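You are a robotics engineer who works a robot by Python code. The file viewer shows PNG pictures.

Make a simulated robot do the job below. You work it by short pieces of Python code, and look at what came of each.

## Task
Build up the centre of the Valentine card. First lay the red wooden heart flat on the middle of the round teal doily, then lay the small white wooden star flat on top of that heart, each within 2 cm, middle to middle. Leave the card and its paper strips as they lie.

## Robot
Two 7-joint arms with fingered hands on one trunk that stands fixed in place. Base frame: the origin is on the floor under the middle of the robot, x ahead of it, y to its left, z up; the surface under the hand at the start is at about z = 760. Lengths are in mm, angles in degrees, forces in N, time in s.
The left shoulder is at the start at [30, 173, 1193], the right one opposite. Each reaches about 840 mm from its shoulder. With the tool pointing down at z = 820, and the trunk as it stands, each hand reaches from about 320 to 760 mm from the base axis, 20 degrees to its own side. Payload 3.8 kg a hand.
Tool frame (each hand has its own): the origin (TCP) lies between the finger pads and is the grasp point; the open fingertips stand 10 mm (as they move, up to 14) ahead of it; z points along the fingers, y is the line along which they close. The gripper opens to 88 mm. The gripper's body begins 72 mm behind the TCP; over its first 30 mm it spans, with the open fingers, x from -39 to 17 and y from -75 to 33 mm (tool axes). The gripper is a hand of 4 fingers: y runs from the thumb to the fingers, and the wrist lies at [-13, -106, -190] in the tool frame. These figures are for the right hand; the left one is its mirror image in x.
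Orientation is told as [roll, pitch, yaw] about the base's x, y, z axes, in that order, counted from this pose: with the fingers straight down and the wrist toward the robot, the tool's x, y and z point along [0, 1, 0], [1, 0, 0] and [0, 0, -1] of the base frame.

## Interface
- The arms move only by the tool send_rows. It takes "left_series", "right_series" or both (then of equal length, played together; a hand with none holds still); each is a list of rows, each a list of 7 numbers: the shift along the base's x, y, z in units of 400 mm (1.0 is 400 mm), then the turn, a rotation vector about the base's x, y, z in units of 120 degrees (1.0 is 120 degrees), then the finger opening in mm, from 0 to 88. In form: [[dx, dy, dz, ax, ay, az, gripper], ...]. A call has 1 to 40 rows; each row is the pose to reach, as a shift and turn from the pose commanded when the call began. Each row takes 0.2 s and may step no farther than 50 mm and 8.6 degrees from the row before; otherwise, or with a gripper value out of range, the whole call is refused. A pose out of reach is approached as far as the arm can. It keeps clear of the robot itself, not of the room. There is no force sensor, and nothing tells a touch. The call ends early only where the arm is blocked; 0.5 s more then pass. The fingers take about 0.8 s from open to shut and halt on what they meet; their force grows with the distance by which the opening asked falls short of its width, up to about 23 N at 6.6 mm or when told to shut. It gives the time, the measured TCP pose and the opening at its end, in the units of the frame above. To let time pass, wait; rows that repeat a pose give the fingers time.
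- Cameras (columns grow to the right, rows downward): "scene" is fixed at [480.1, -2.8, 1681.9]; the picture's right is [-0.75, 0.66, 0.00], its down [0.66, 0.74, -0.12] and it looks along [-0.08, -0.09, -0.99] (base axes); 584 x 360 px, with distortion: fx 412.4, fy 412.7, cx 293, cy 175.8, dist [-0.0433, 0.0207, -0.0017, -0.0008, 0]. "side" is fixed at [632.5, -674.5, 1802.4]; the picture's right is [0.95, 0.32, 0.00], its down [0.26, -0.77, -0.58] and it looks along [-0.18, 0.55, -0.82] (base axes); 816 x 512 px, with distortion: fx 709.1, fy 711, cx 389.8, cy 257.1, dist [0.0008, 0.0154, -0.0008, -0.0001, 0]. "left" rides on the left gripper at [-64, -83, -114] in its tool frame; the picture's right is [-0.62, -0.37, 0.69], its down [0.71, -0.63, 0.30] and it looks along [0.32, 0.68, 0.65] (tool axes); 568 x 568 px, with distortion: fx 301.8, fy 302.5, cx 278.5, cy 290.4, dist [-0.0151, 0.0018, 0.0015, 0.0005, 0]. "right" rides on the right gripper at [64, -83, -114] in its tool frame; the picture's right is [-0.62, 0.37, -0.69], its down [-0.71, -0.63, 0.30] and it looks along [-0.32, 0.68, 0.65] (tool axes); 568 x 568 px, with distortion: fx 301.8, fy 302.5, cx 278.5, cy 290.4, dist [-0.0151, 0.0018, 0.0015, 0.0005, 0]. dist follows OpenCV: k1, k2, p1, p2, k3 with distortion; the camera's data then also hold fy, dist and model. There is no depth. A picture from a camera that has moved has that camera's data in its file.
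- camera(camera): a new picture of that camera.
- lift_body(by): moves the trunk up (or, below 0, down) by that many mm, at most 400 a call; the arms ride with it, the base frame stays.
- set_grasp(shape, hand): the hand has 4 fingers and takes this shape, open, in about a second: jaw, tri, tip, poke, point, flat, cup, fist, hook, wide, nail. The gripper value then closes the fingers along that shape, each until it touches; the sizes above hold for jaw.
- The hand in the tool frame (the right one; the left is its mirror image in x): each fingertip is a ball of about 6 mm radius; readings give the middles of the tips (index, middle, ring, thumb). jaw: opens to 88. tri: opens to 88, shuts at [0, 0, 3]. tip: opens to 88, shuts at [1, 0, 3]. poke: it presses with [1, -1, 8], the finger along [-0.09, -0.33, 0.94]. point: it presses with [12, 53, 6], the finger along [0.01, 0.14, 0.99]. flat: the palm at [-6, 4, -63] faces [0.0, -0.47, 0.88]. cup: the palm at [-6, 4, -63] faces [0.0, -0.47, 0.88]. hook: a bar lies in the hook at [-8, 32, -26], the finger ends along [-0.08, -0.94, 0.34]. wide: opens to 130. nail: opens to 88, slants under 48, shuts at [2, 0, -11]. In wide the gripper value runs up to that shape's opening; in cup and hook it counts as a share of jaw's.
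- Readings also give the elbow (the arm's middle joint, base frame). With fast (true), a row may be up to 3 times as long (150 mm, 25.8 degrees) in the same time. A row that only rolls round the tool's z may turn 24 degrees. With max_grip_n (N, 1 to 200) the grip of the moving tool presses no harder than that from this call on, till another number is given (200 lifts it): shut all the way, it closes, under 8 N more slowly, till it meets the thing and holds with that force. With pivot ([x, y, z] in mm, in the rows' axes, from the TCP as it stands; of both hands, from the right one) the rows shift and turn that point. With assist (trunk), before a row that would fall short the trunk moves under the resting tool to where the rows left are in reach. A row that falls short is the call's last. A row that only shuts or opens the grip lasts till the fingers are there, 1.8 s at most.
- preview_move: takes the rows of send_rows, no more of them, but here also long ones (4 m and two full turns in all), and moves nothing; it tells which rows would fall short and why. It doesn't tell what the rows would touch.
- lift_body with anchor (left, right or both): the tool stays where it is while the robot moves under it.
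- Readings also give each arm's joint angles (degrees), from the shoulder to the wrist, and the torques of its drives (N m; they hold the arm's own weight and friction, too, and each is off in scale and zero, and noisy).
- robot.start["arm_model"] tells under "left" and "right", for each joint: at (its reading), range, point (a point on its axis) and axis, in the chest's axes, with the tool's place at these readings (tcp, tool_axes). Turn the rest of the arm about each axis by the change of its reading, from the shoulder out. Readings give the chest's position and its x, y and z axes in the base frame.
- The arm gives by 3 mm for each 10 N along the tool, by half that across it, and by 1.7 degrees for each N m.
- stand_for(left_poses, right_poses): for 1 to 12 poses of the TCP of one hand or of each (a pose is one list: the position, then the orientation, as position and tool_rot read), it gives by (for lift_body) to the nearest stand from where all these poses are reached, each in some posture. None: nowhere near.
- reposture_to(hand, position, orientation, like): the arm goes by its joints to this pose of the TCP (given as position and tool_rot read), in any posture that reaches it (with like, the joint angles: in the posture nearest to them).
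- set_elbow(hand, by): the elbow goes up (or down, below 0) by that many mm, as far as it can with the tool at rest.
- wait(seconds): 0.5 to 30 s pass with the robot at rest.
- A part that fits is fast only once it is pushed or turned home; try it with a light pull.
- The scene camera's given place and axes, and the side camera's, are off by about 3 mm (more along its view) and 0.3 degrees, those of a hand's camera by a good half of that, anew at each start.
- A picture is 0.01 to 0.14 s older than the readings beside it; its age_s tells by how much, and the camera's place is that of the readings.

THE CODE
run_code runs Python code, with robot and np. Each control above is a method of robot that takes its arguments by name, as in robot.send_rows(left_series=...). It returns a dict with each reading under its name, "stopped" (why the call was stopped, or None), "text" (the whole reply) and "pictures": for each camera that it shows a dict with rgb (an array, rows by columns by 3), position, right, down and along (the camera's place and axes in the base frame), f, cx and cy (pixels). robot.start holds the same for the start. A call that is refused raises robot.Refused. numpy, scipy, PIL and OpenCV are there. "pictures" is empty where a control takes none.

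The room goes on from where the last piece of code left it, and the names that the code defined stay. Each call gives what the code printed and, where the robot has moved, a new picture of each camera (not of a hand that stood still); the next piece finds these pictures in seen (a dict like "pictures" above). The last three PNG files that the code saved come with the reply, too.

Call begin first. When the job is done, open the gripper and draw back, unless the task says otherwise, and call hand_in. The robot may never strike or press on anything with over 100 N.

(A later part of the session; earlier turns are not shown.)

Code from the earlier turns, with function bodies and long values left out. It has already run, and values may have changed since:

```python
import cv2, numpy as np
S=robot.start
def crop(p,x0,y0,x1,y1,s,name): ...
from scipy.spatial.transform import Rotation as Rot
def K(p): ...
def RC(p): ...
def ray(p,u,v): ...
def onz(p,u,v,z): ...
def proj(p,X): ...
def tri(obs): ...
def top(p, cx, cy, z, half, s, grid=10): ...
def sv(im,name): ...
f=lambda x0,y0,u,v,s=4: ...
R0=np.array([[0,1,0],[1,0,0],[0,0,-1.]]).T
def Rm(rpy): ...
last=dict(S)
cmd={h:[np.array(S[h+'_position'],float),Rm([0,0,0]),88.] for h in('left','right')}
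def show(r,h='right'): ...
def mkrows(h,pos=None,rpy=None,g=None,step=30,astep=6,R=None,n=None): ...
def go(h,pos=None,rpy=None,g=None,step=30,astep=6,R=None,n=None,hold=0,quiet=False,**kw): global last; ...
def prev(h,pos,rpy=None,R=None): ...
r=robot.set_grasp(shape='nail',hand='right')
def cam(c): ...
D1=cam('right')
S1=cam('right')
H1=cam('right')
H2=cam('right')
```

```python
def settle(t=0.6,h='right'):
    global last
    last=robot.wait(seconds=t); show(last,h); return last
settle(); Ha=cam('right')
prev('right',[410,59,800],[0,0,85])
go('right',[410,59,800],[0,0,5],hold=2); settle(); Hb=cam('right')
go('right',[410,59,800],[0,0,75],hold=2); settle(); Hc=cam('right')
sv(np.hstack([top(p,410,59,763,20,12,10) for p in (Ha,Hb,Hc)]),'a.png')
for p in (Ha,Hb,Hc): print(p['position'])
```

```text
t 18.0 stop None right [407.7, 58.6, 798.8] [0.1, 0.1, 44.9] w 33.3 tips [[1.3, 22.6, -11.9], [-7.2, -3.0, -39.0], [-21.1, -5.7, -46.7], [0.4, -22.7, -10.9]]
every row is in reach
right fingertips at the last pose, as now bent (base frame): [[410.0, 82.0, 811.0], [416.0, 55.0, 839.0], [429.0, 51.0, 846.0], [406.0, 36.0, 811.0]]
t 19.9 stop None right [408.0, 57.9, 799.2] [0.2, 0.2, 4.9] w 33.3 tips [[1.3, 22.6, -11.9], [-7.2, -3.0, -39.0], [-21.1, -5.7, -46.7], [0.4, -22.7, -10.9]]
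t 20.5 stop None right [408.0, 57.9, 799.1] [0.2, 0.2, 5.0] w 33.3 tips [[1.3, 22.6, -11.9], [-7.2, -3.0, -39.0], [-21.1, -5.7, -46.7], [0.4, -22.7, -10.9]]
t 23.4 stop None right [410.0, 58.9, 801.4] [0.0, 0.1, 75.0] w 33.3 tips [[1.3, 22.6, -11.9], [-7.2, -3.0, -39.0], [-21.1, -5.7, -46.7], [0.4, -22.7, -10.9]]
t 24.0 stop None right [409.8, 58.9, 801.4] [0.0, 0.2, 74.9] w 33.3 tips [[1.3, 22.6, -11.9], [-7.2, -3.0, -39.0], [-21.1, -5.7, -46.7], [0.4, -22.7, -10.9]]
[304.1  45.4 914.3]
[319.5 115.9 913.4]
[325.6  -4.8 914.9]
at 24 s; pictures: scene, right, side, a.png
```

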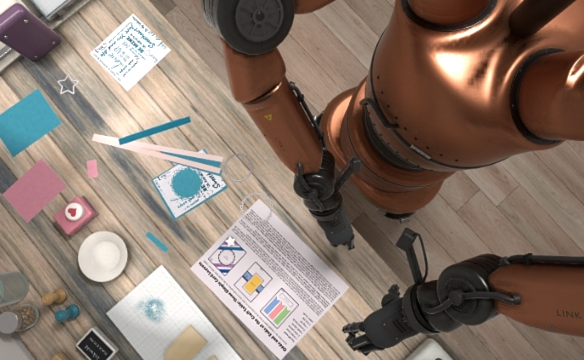

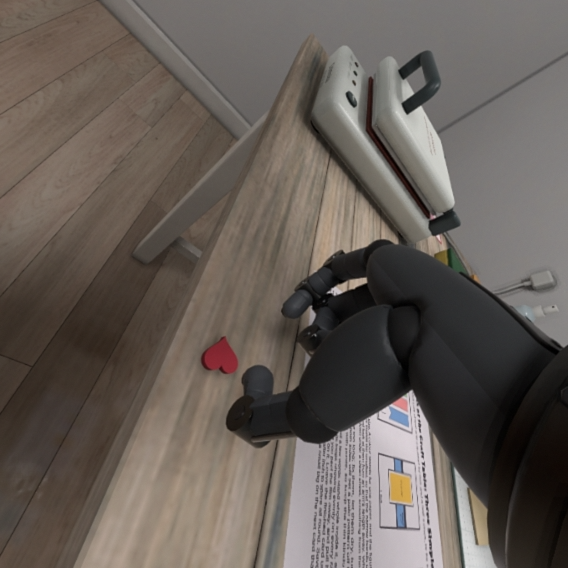

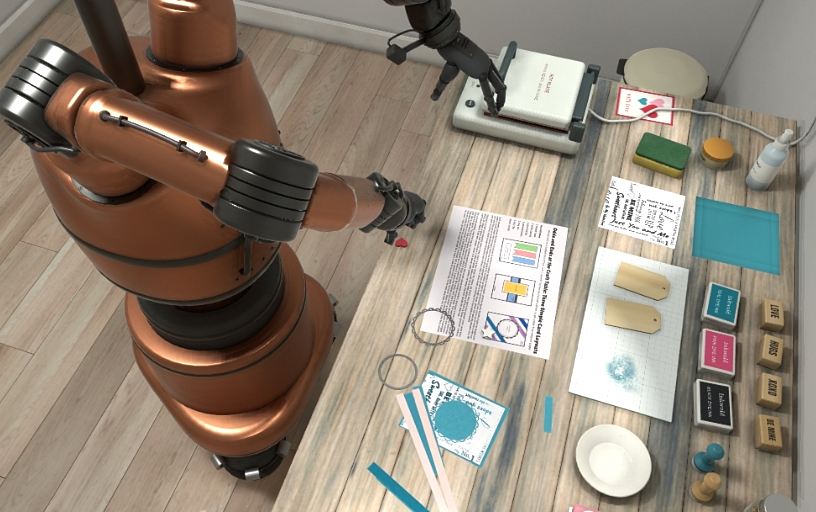

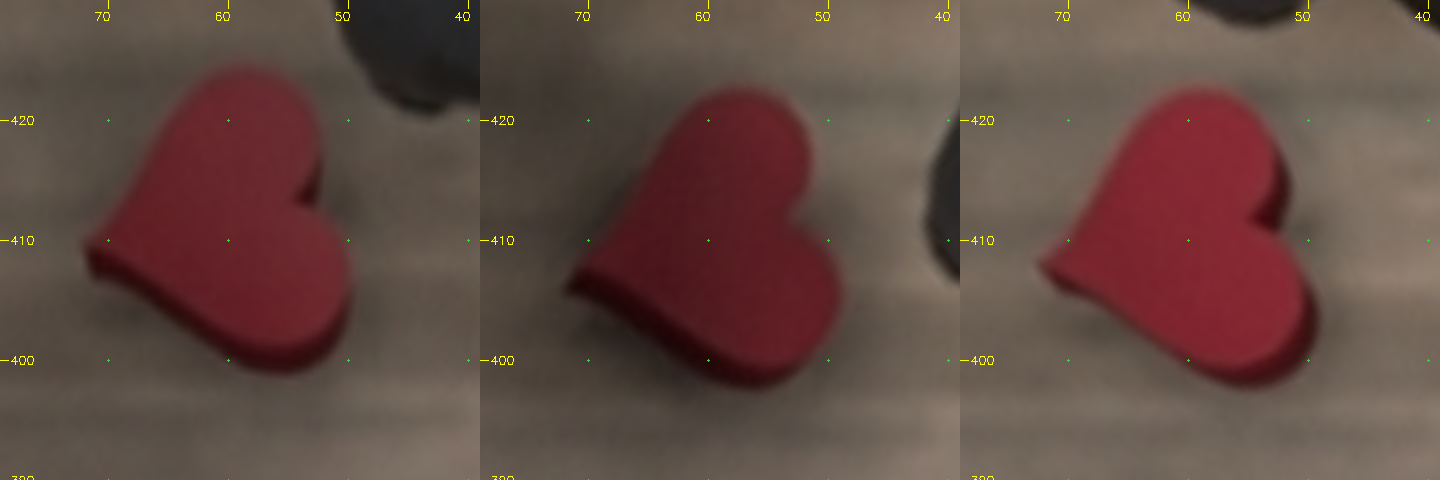

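```python
def tipsb(r,h='right'):
    R=Rm(r[h+'_tool_rot']); return np.array(r[h+'_position'])+np.array(r[h+'_fingertips'])@R.T
def mark(p,pts,x0=190,y0=260,x1=350,y1=440,s=5,rad=None):
    im=cv2.resize(p['rgb'][y0:y1,x0:x1],None,fx=s,fy=s,interpolation=cv2.INTER_CUBIC)
    im=(255*(im/255.)**0.6).astype(np.uint8)
    for X in pts:
        u,v=proj(p,X)[0]; c=(int((u-x0+.5)*s),int((v-y0+.5)*s)); cv2.circle(im,c,2,(0,255,0),-1)
        if rad: cv2.circle(im,c,int(s*p['f']*rad/np.linalg.norm(np.array(X)-p['position'])),(0,255,0),1)
    return im
yaw=58
HG=np.array([407.4,58.9])  # middle of the pinch
def tcp_for(xy,yaw,z,off=(1.5,0,0)):
    o=Rm([0,0,yaw])@np.array(off); return [xy[0]-o[0],xy[1]-o[1],z]
go('right',tcp_for(HG,yaw,775),[0,0,yaw],g=32,step=12,hold=2); settle(); Hd=cam('right')
T=tipsb(last); print(T)
sv(mark(Hd,[T[0],T[3]],rad=6),'a.png')
im=top(Hd,410,59,764,30,12,10)
def tp(im,X,cx,cy,half,s,r=6,col=(0,255,255)):
    c=(int((cy+half-X[1])*s),int((cx+half-X[0])*s)); cv2.circle(im,c,int(r*s),col,1); cv2.circle(im,c,2,col,-1); return c
a=tp(im,T[0],410,59,30,12);b=tp(im,T[3],410,59,30,12);cv2.line(im,a,b,(0,255,255),1)
sv(im,'b.png')
```

```text
t 25.1 stop None right [407.8, 57.2, 774.7] [0.2, -0.1, 57.7] w 32.5 tips [[1.4, 22.3, -10.9], [-7.2, -3.0, -39.0], [-21.1, -5.7, -46.7], [0.4, -22.7, -10.9]]
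t 25.7 stop None right [407.9, 57.1, 774.7] [0.1, -0.1, 57.8] w 32.5 tips [[1.4, 22.3, -10.9], [-7.2, -3.0, -39.0], [-21.1, -5.7, -46.7], [0.4, -22.7, -10.9]]
[[418.60441254  76.6898654  785.64133108]
 [412.41529366  50.63086944 813.68207887]
 [422.74283025  40.92068491 821.353083  ]
 [395.47121014  38.07835804 785.56104597]]
at 26 s; pictures: scene, right, side, a.png, b.png
```

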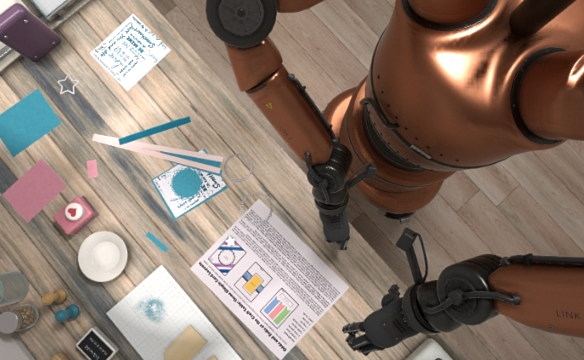

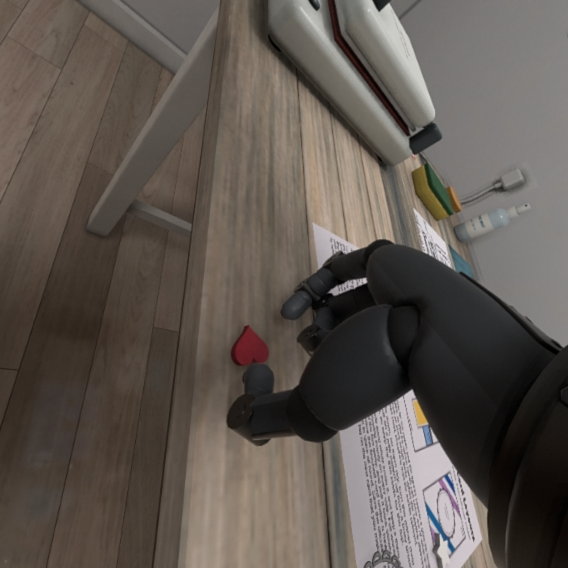

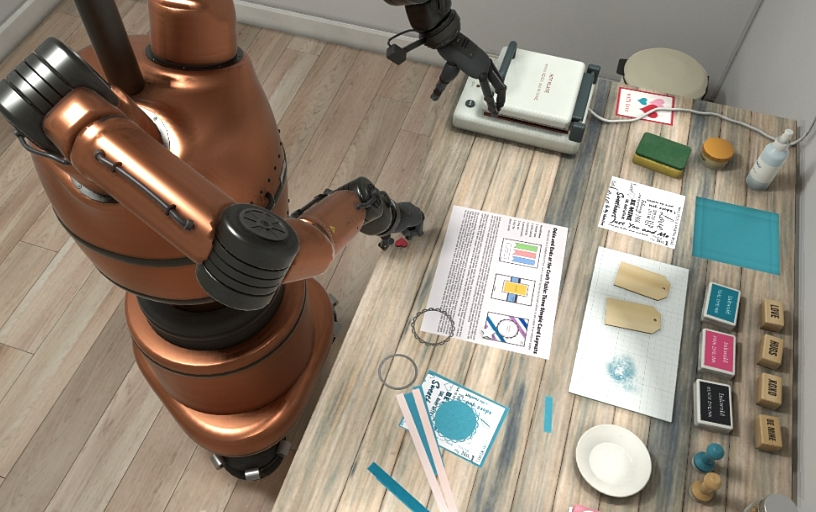

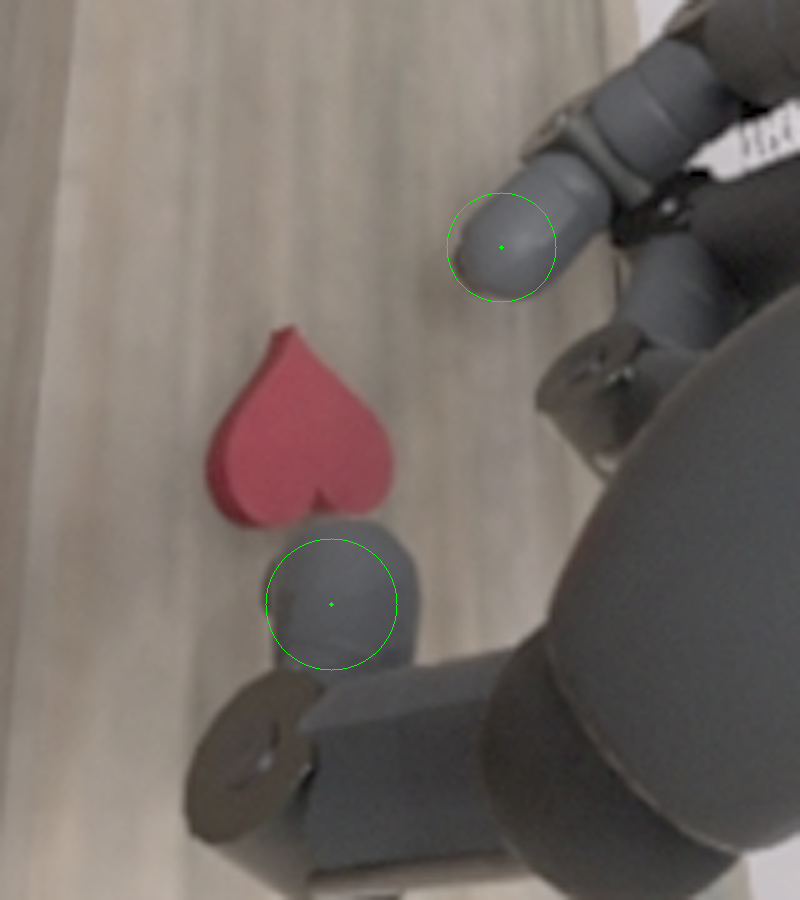

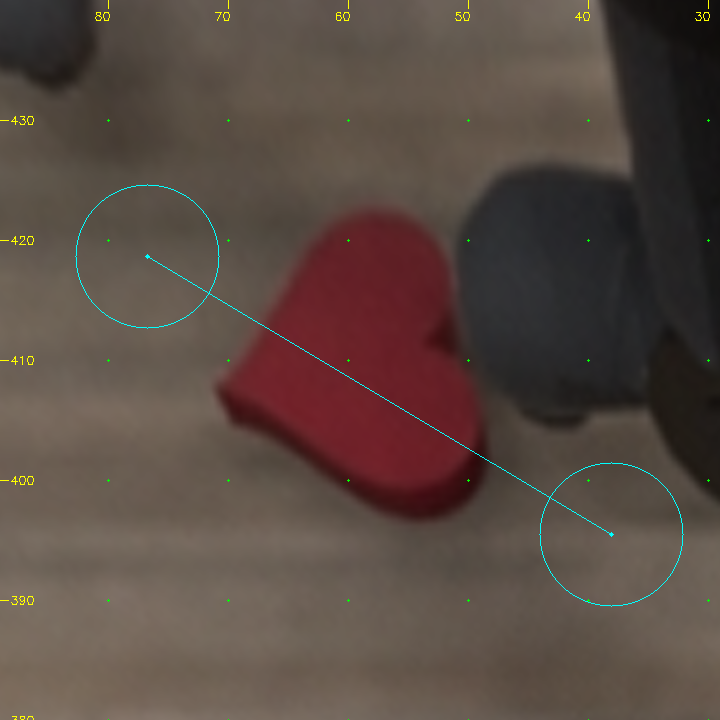

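```python
def stepz(z,h='right',hold=2):
    p=cmd[h][0].copy(); p[2]=z
    r=go(h,p,step=6,hold=hold,quiet=True)
    print('cmd',z,'pos',r[h+'_position'],r[h+'_tool_rot'],'w',r[h+'_gripper_width'],'tips',r[h+'_fingertips'][0],r[h+'_fingertips'][3],'tq',r[h+'_joint torques'])
    return r
for z in (766,762,760,758,756.5): stepz(z)
He=cam('right'); T=tipsb(last); print(T)
sv(mark(He,[T[0],T[3]],rad=6),'a.png')
im=top(He,410,59,764,30,12,10)
a=tp(im,T[0],410,59,30,12);b=tp(im,T[3],410,59,30,12);cv2.line(im,a,b,(0,255,255),1)
sv(im,'b.png')
```

```text
cmd 766 pos [408.0, 59.3, 766.4] [0.1, -0.1, 57.8] w 32.5 tips [1.4, 22.3, -10.9] [0.4, -22.7, -10.9] tq [-4.67, -11.98, 5.94, 0.38, -0.17, -0.37, -0.06]
cmd 762 pos [408.1, 59.1, 761.0] [0.1, -0.1, 57.8] w 32.5 tips [1.4, 22.3, -10.9] [0.4, -22.7, -10.9] tq [-4.58, -11.91, 6.06, 0.31, -0.12, -0.36, -0.06]
cmd 760 pos [407.9, 58.6, 760.0] [0.1, -0.1, 57.8] w 32.5 tips [1.4, 22.3, -10.9] [0.4, -22.7, -10.9] tq [-4.59, -12.26, 6.14, 0.48, -0.14, -0.32, -0.03]
cmd 758 pos [409.2, 57.0, 757.7] [0.1, -0.1, 57.8] w 32.5 tips [1.4, 22.3, -10.9] [0.4, -22.7, -10.9] tq [-4.34, -12.39, 5.96, 0.4, -0.1, -0.43, -0.09]
cmd 756.5 pos [408.0, 58.0, 756.6] [0.1, -0.1, 57.8] w 32.5 tips [1.4, 22.3, -10.9] [0.4, -22.7, -10.9] tq [-4.39, -12.01, 6.13, 0.34, -0.13, -0.31, -0.03]
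[[418.70441254  77.5898654  767.54133108]
 [412.51529366  51.53086944 795.58207887]
 [422.84283025  41.82068491 803.253083  ]
 [395.57121014  38.97835804 767.46104597]]
at 30 s; pictures: scene, right, side, a.png, b.png
```

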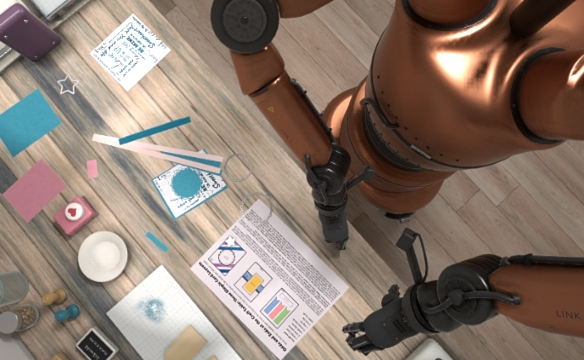

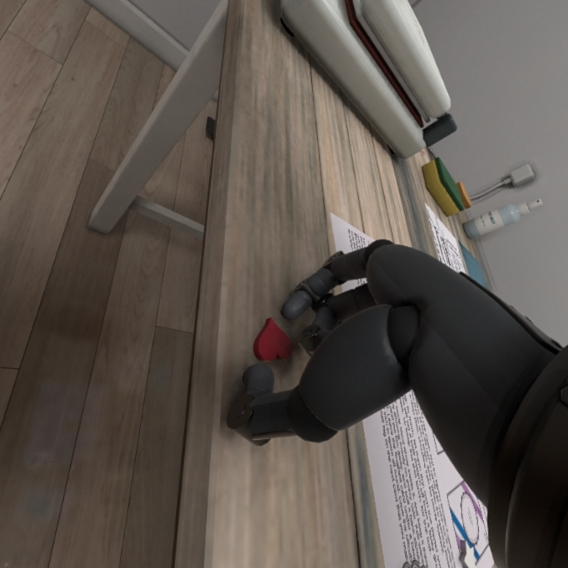

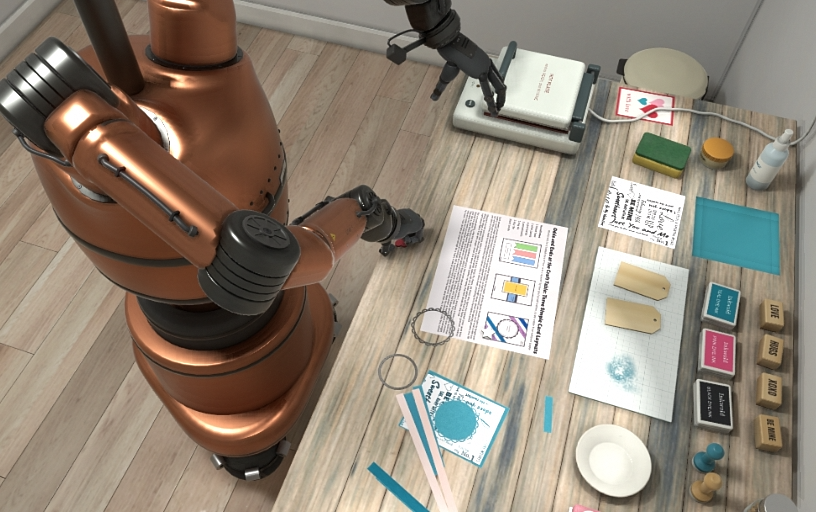

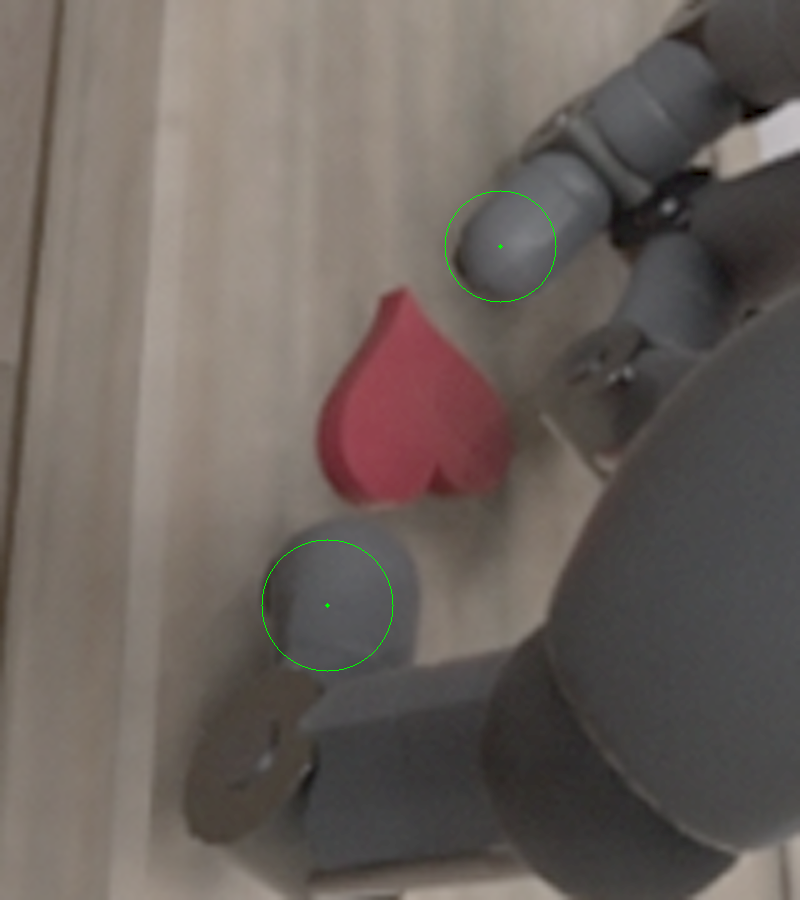

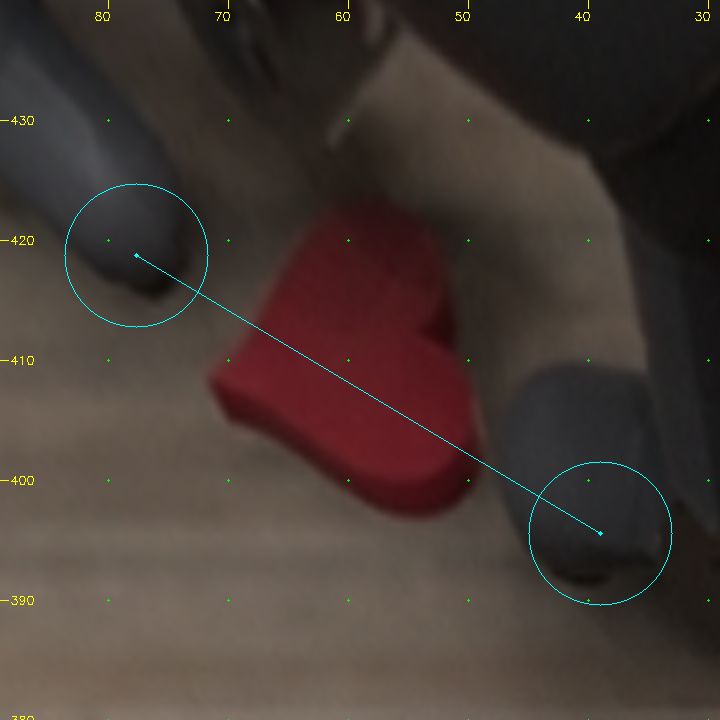

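```python
base=np.array(last['right_joint torques'])
for z in (755.3,754.2,753.2):
    r=stepz(z,hold=3)
    d=np.array(r['right_joint torques'])-base
    if abs(d[1])>1.2 or abs(d[3])>0.8: break
He=cam('right'); T=tipsb(last); print(T)
sv(mark(He,[T[0],T[3]],rad=6),'a.png')
```

```text
cmd 755.3 pos [408.1, 57.6, 754.7] [0.1, -0.2, 57.8] w 32.5 tips [1.4, 22.3, -10.9] [0.4, -22.7, -10.9] tq [-4.11, -11.8, 5.16, 0.48, -0.04, -0.19, -0.05]
cmd 754.2 pos [408.1, 57.9, 754.5] [0.1, -0.3, 57.8] w 32.5 tips [1.4, 22.3, -10.9] [0.4, -22.7, -10.9] tq [-4.28, -10.78, 4.98, 0.74, -0.02, -0.34, -0.03]
[[418.78398839  77.45743241 765.5190394 ]
 [412.54279363  51.31574134 793.47113191]
 [422.8560703   41.58291245 801.1326178 ]
 [395.65108142  38.84639418 765.28167573]]
at 31 s; pictures: scene, side, a.png
```

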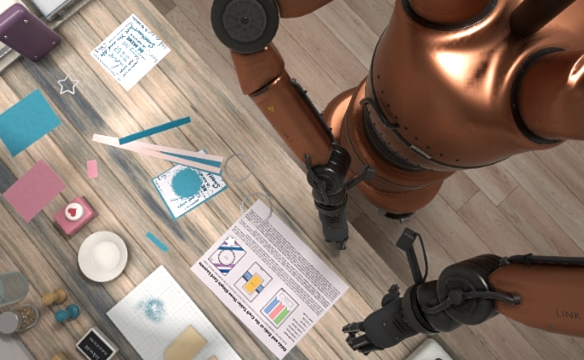

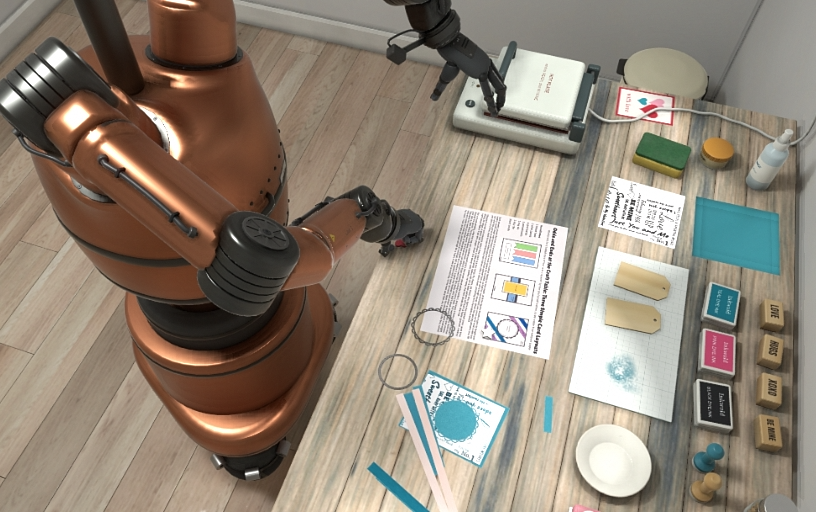

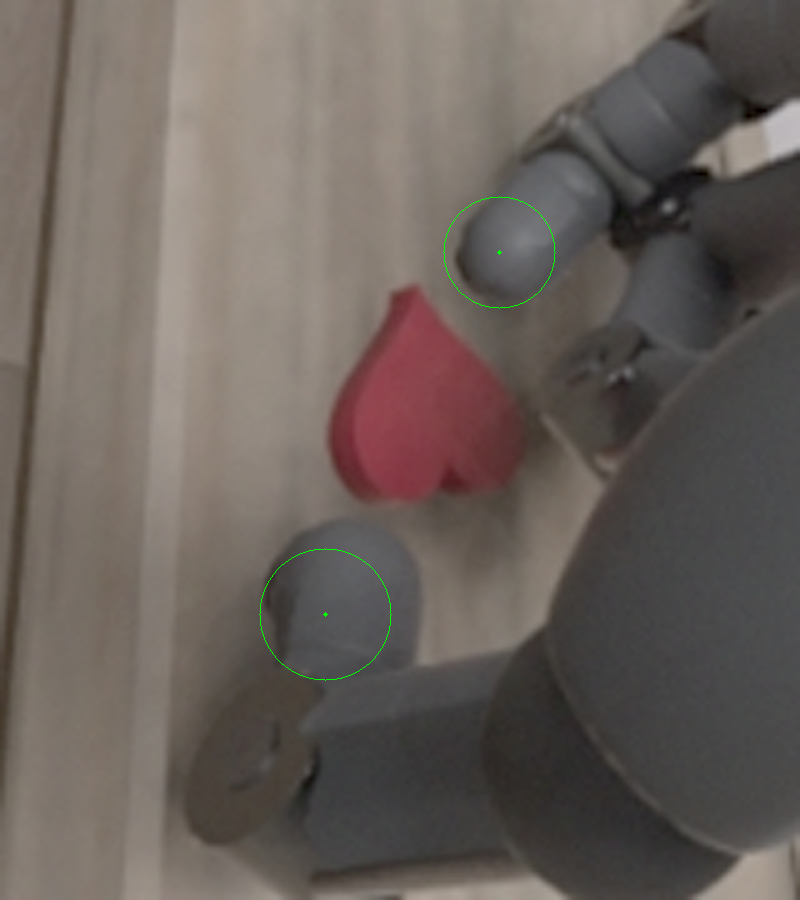

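```python
r=go('right',g=0,hold=3,max_grip_n=5); print(r['right_joint torques'])
Hf=cam('right'); T=tipsb(last); print(T)
sv(mark(Hf,[T[0],T[3]],rad=6),'a.png')
```

```text
t 32.7 stop None right [407.6, 58.0, 754.3] [0.1, -0.1, 57.9] w 17.1 tips [[2.8, 8.6, -11.1], [-7.2, -3.0, -39.0], [-21.1, -5.7, -46.7], [2.0, -20.6, -10.6]]
[-4.04, -11.97, 4.81, 0.49, -0.02, -0.08, -0.03]
[[409.80419509  66.74643771 765.41986292]
 [412.12657754  51.53875996 793.28207887]
 [422.47104586  41.84661516 800.953083  ]
 [394.96480248  41.58660211 764.8675046 ]]
at 33 s; pictures: scene, right, side, a.png
```

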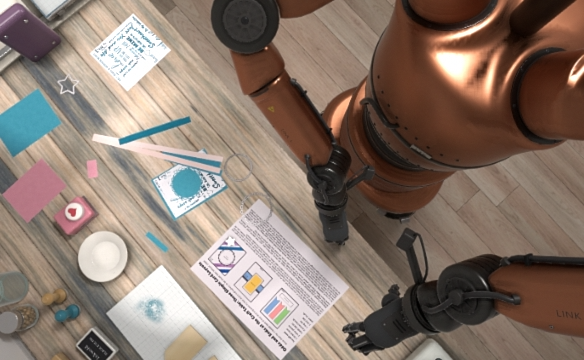

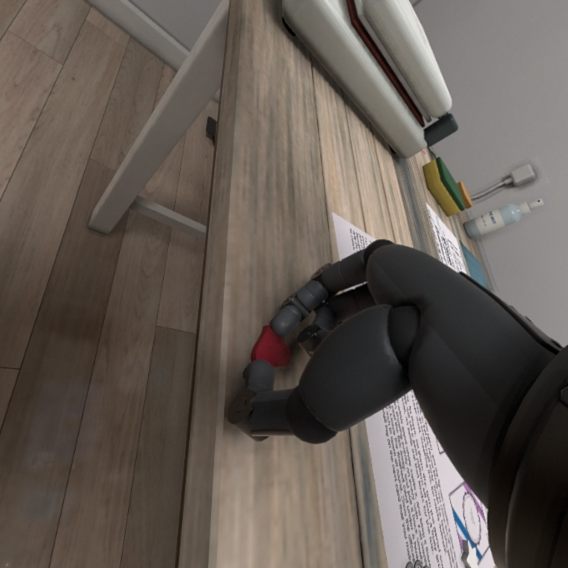

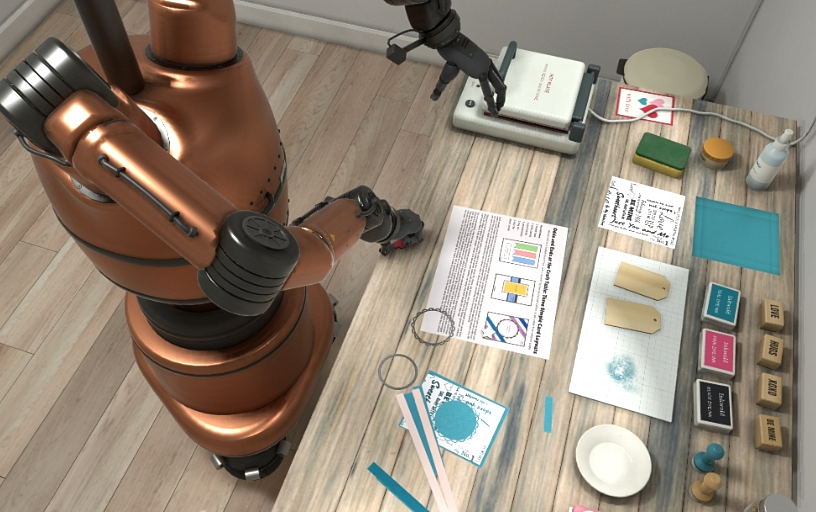

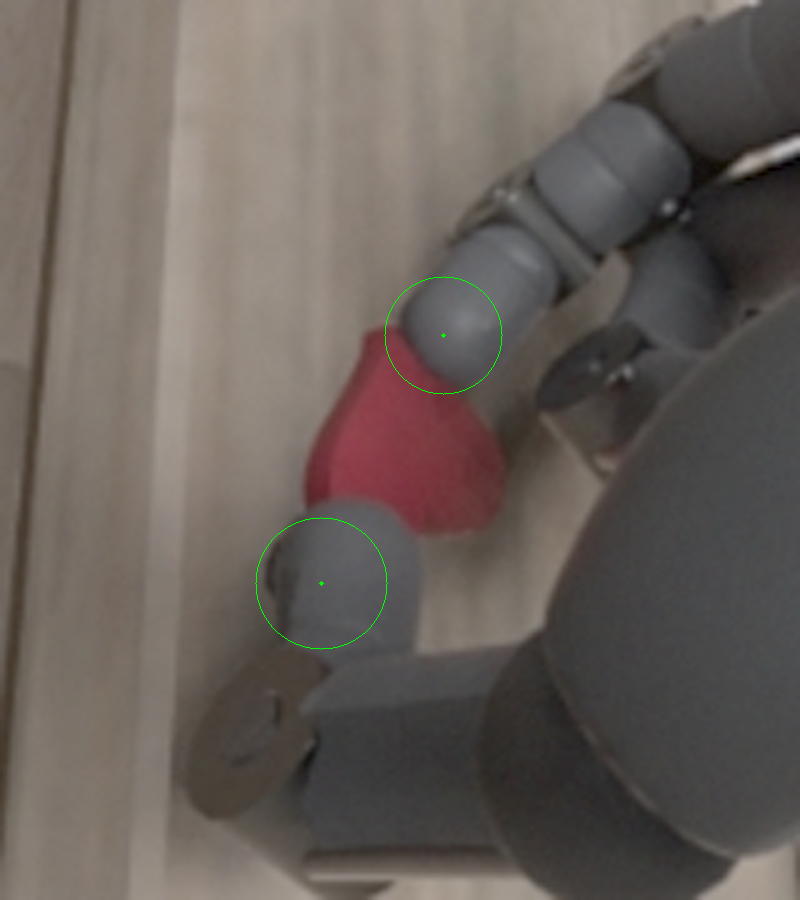

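```python
p=cmd['right'][0].copy()
go('right',[p[0],p[1],758],step=1.5,hold=2)
Hg=cam('right')
go('right',[p[0],p[1],772],step=5,hold=2)
Hh=cam('right'); T=tipsb(last); print(T)
sv(np.hstack([mark(Hg,[]),mark(Hh,[T[0],T[3]],rad=6)]),'a.png')
```

```text
t 33.9 stop None right [407.8, 57.7, 759.8] [0.1, -0.1, 57.9] w 13.0 tips [[3.0, 10.3, -10.6], [-7.2, -2.5, -46.7], [-21.3, -4.7, -52.8], [1.8, -17.2, -11.3]]
t 35.0 stop None right [407.1, 58.6, 771.3] [0.1, -0.1, 57.9] w 13.0 tips [[3.0, 10.3, -10.6], [-6.8, -1.5, -47.8], [-21.3, -4.7, -52.8], [1.8, -17.2, -11.3]]
[[410.03787133  68.8940248  781.92318057]
 [412.08967447  53.60082646 819.08536819]
 [422.67522944  43.17278035 824.05446068]
 [396.44136508  44.95884904 782.57308752]]
at 35 s; pictures: scene, right, side, a.png
```

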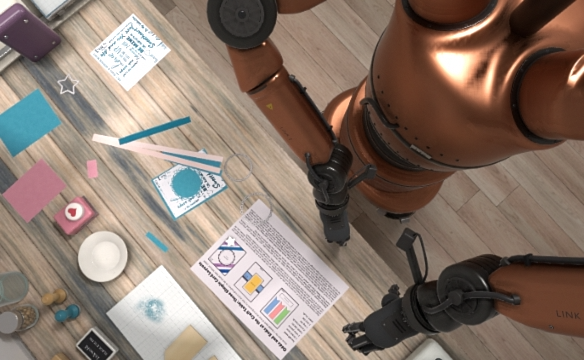

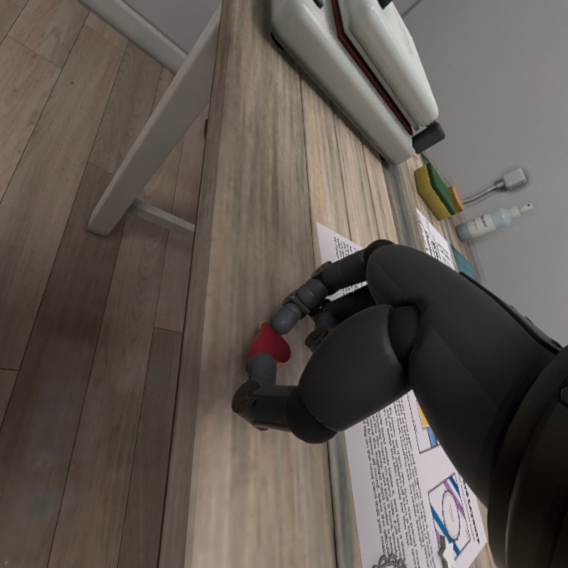

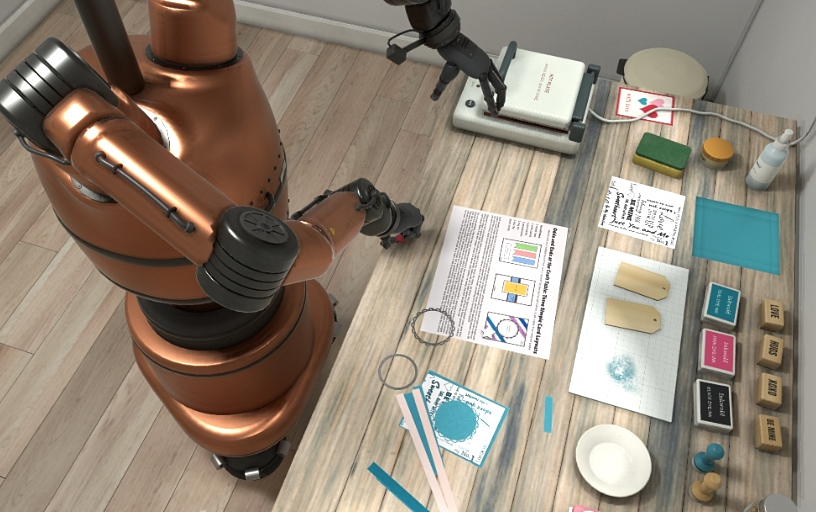

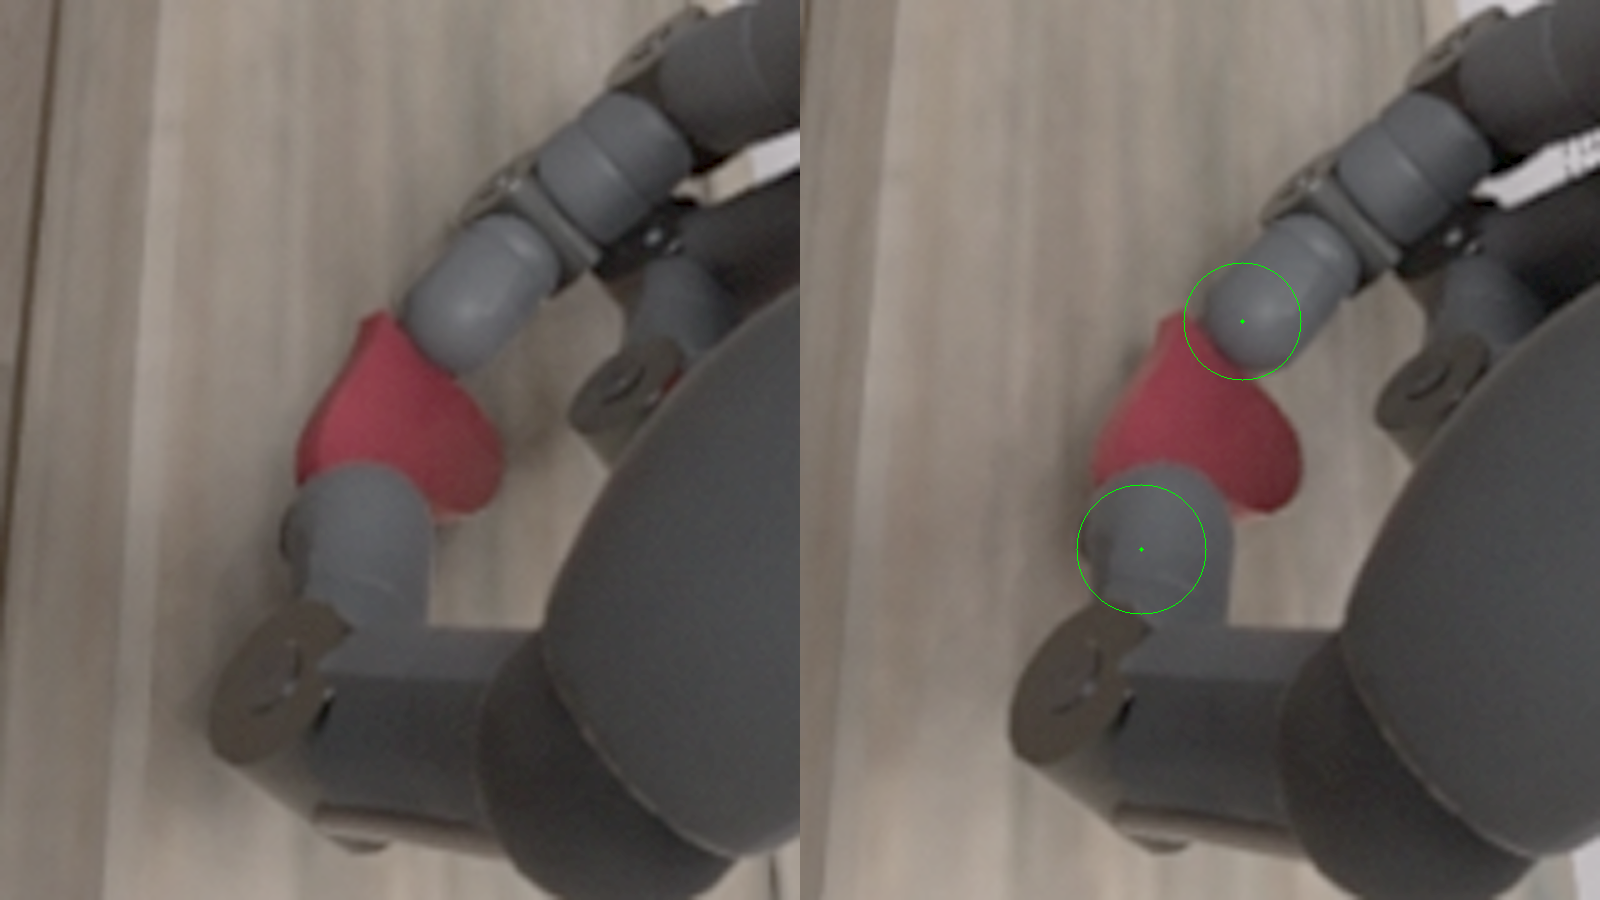

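```python
pc=np.array(last['right_position'])
im=top(Hh,pc[0],pc[1],pc[2]+8.5,25,14,10); im=(255*(im/255.)**0.6).astype(np.uint8)
sv(im,'a.png')
prev('right',[594,-236,785],[0,0,58])
p=cmd['right'][0].copy()
go('right',[p[0],p[1],785],step=6,hold=0)
go('right',[500,-20,785],step=12,hold=1)
Hi=cam('right'); sv(mark(Hi,[]),'b.png')
```

```text
every row is in reach
right fingertips at the last pose, as now bent (base frame): [[596.0, -226.0, 795.0], [598.0, -241.0, 833.0], [608.0, -251.0, 838.0], [582.0, -249.0, 796.0]]
t 36.0 stop None right [409.2, 59.1, 785.3] [0.2, -0.1, 57.9] w 13.0 tips [[3.0, 10.3, -10.6], [-6.8, -1.5, -47.8], [-21.3, -4.7, -52.8], [1.8, -17.2, -11.3]]
t 38.7 stop None right [498.9, -20.0, 785.7] [0.1, -0.1, 57.9] w 12.1 tips [[3.0, 10.3, -10.6], [-6.8, -1.5, -47.8], [-20.3, -3.8, -54.4], [2.3, -16.6, -10.2]]
at 39 s; pictures: scene, right, side, a.png, b.png
```

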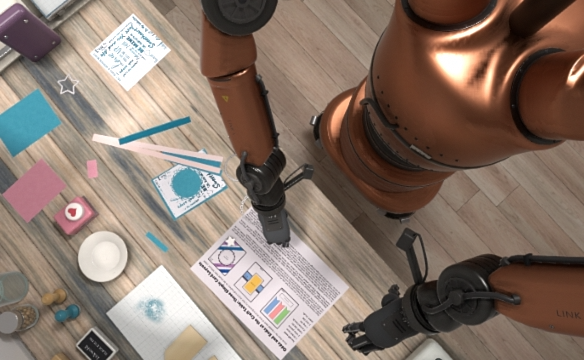

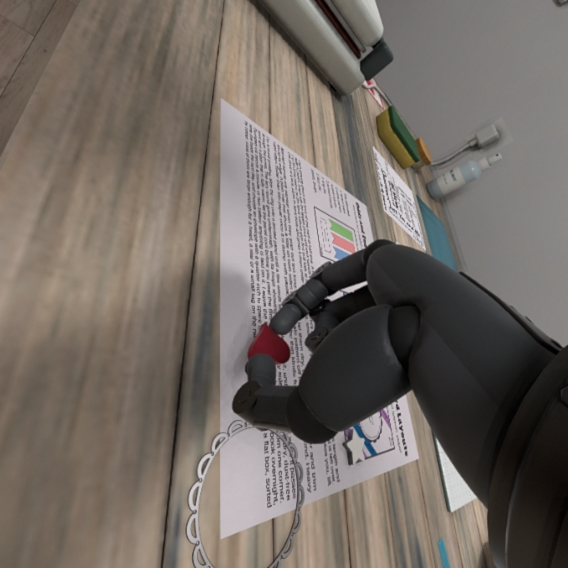

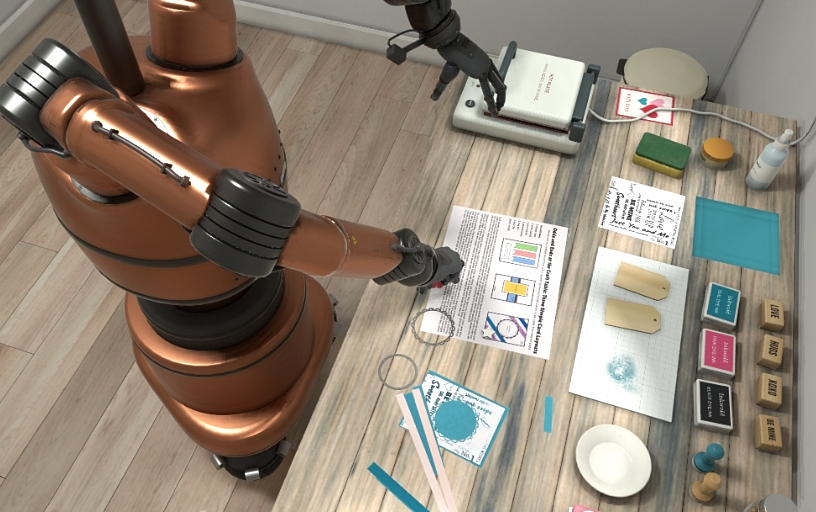

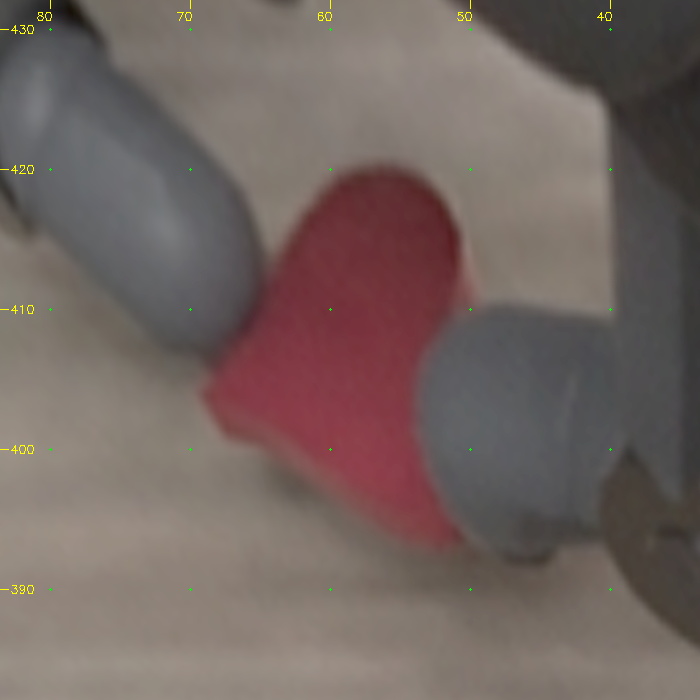

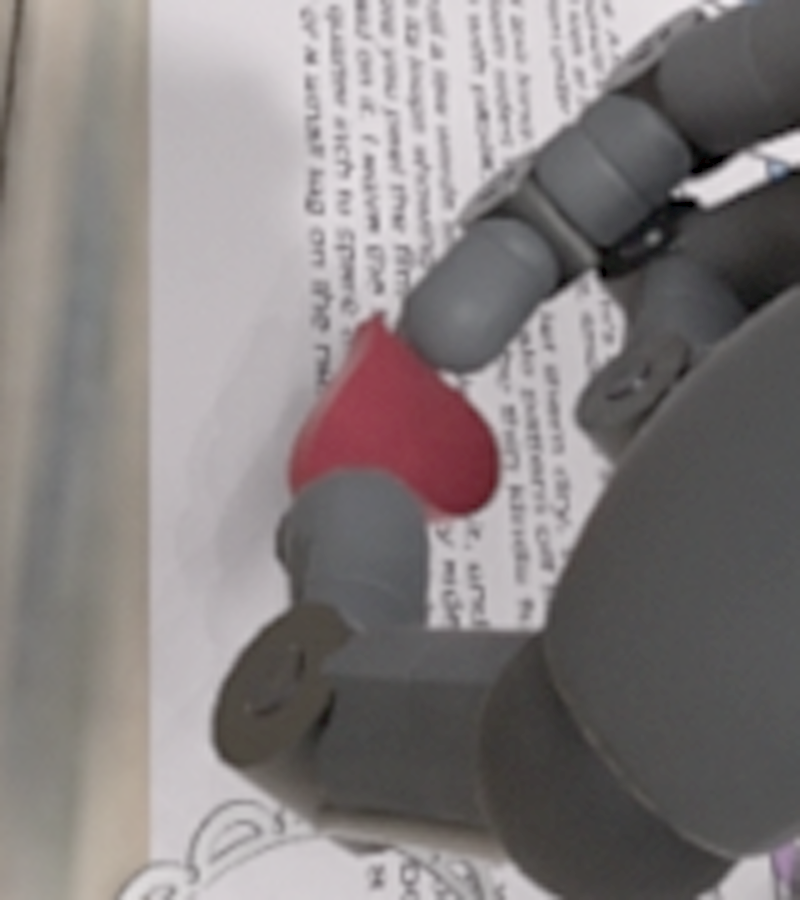

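```python
go('right',[594.3,-233.5,780],step=16,hold=1)
go('right',[594.3,-233.5,764],step=6,hold=2)
Hj=cam('right'); sv(mark(Hj,[[593.7,-235.7,761]]),'a.png')
print(last['right_joint torques'])
im=top(Hj,594,-236,761,45,9,10); im=(255*(im/255.)**0.6).astype(np.uint8); sv(im,'b.png')
```

```text
t 42.0 stop None right [592.3, -234.1, 778.1] [0.2, -0.1, 57.9] w 12.7 tips [[3.0, 10.3, -10.6], [-6.8, -1.5, -47.8], [-20.3, -3.8, -54.4], [0.5, -17.6, -11.2]]
t 43.2 stop None right [593.2, -234.5, 762.8] [0.1, -0.1, 57.9] w 13.6 tips [[3.0, 10.3, -10.6], [-6.8, -1.5, -47.8], [-20.3, -3.8, -54.4], [0.5, -17.6, -11.2]]
[-5.54, -17.42, 1.64, -4.06, 0.33, -0.29, -0.03]
at 43 s; pictures: scene, right, side, a.png, b.png
```

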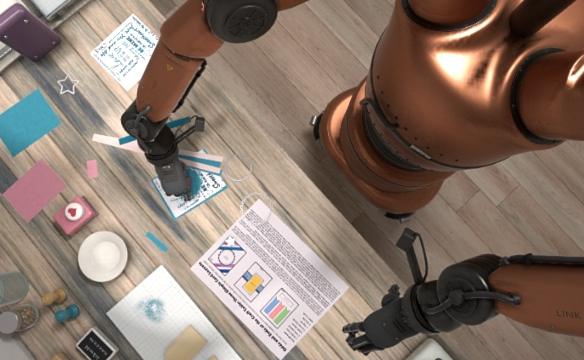

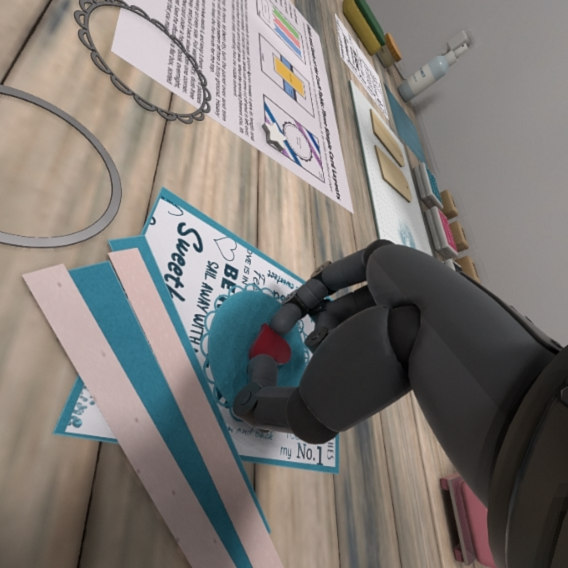

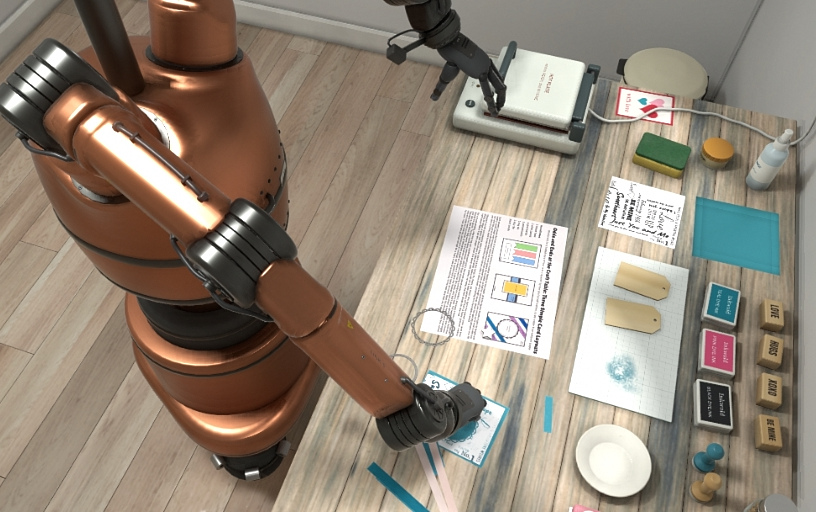

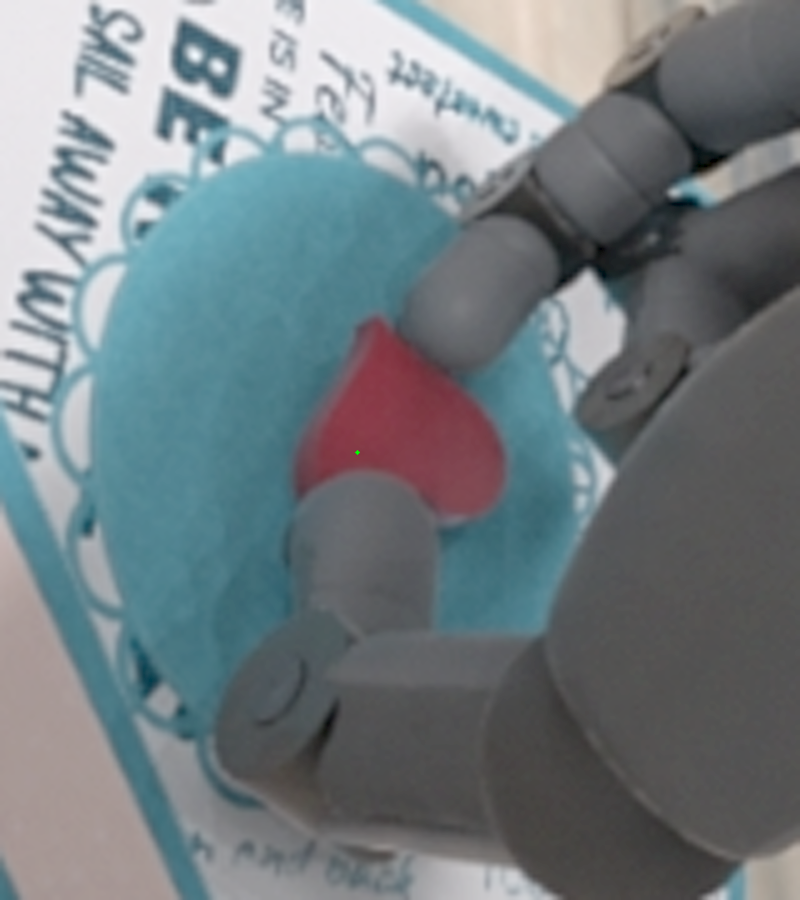

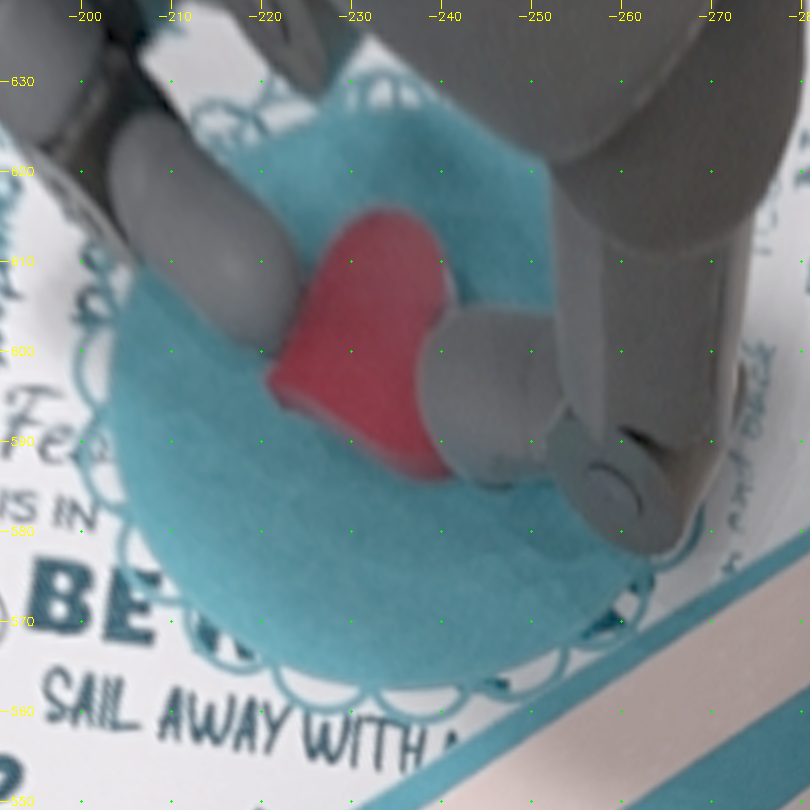

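```python
cmd['right'][0][:2]  # keep
go('right',[594.6,-233.3,761],step=3,hold=2); base=np.array(last['right_joint torques']); print(base)
ims=[]
for z in (759.5,758.2,757.2):
    r=stepz(z,hold=2); ims.append(mark(cam('right'),[],220,290,320,400,5))
    d=np.array(r['right_joint torques'])-base
    if abs(d[1])>1.2 or abs(d[3])>0.8: break
sv(np.hstack(ims),'a.png')
```

```text
t 44.1 stop None right [593.2, -232.9, 760.6] [0.1, -0.1, 57.9] w 13.6 tips [[3.0, 10.3, -10.6], [-6.8, -1.5, -47.8], [-20.3, -3.8, -54.4], [0.5, -17.6, -11.2]]
[ -5.5  -17.5    1.94  -3.82   0.34  -0.25  -0.03]
cmd 759.5 pos [593.6, -233.4, 759.2] [0.1, -0.1, 57.9] w 13.6 tips [3.0, 10.3, -10.6] [0.5, -17.6, -11.2] tq [-5.55, -17.94, 1.85, -3.85, 0.32, -0.28, -0.06]
cmd 758.2 pos [592.9, -232.8, 758.1] [0.1, -0.1, 57.9] w 13.8 tips [3.0, 10.3, -10.6] [0.5, -17.6, -11.2] tq [-5.29, -17.31, 1.55, -3.54, 0.25, -0.2, -0.06]
cmd 757.2 pos [593.2, -232.8, 757.6] [0.1, -0.1, 57.9] w 13.8 tips [3.0, 10.3, -10.6] [0.5, -17.6, -11.2] tq [-5.4, -16.43, 1.38, -3.26, 0.19, -0.12, -0.03]
at 46 s; pictures: scene, right, side, a.png
```

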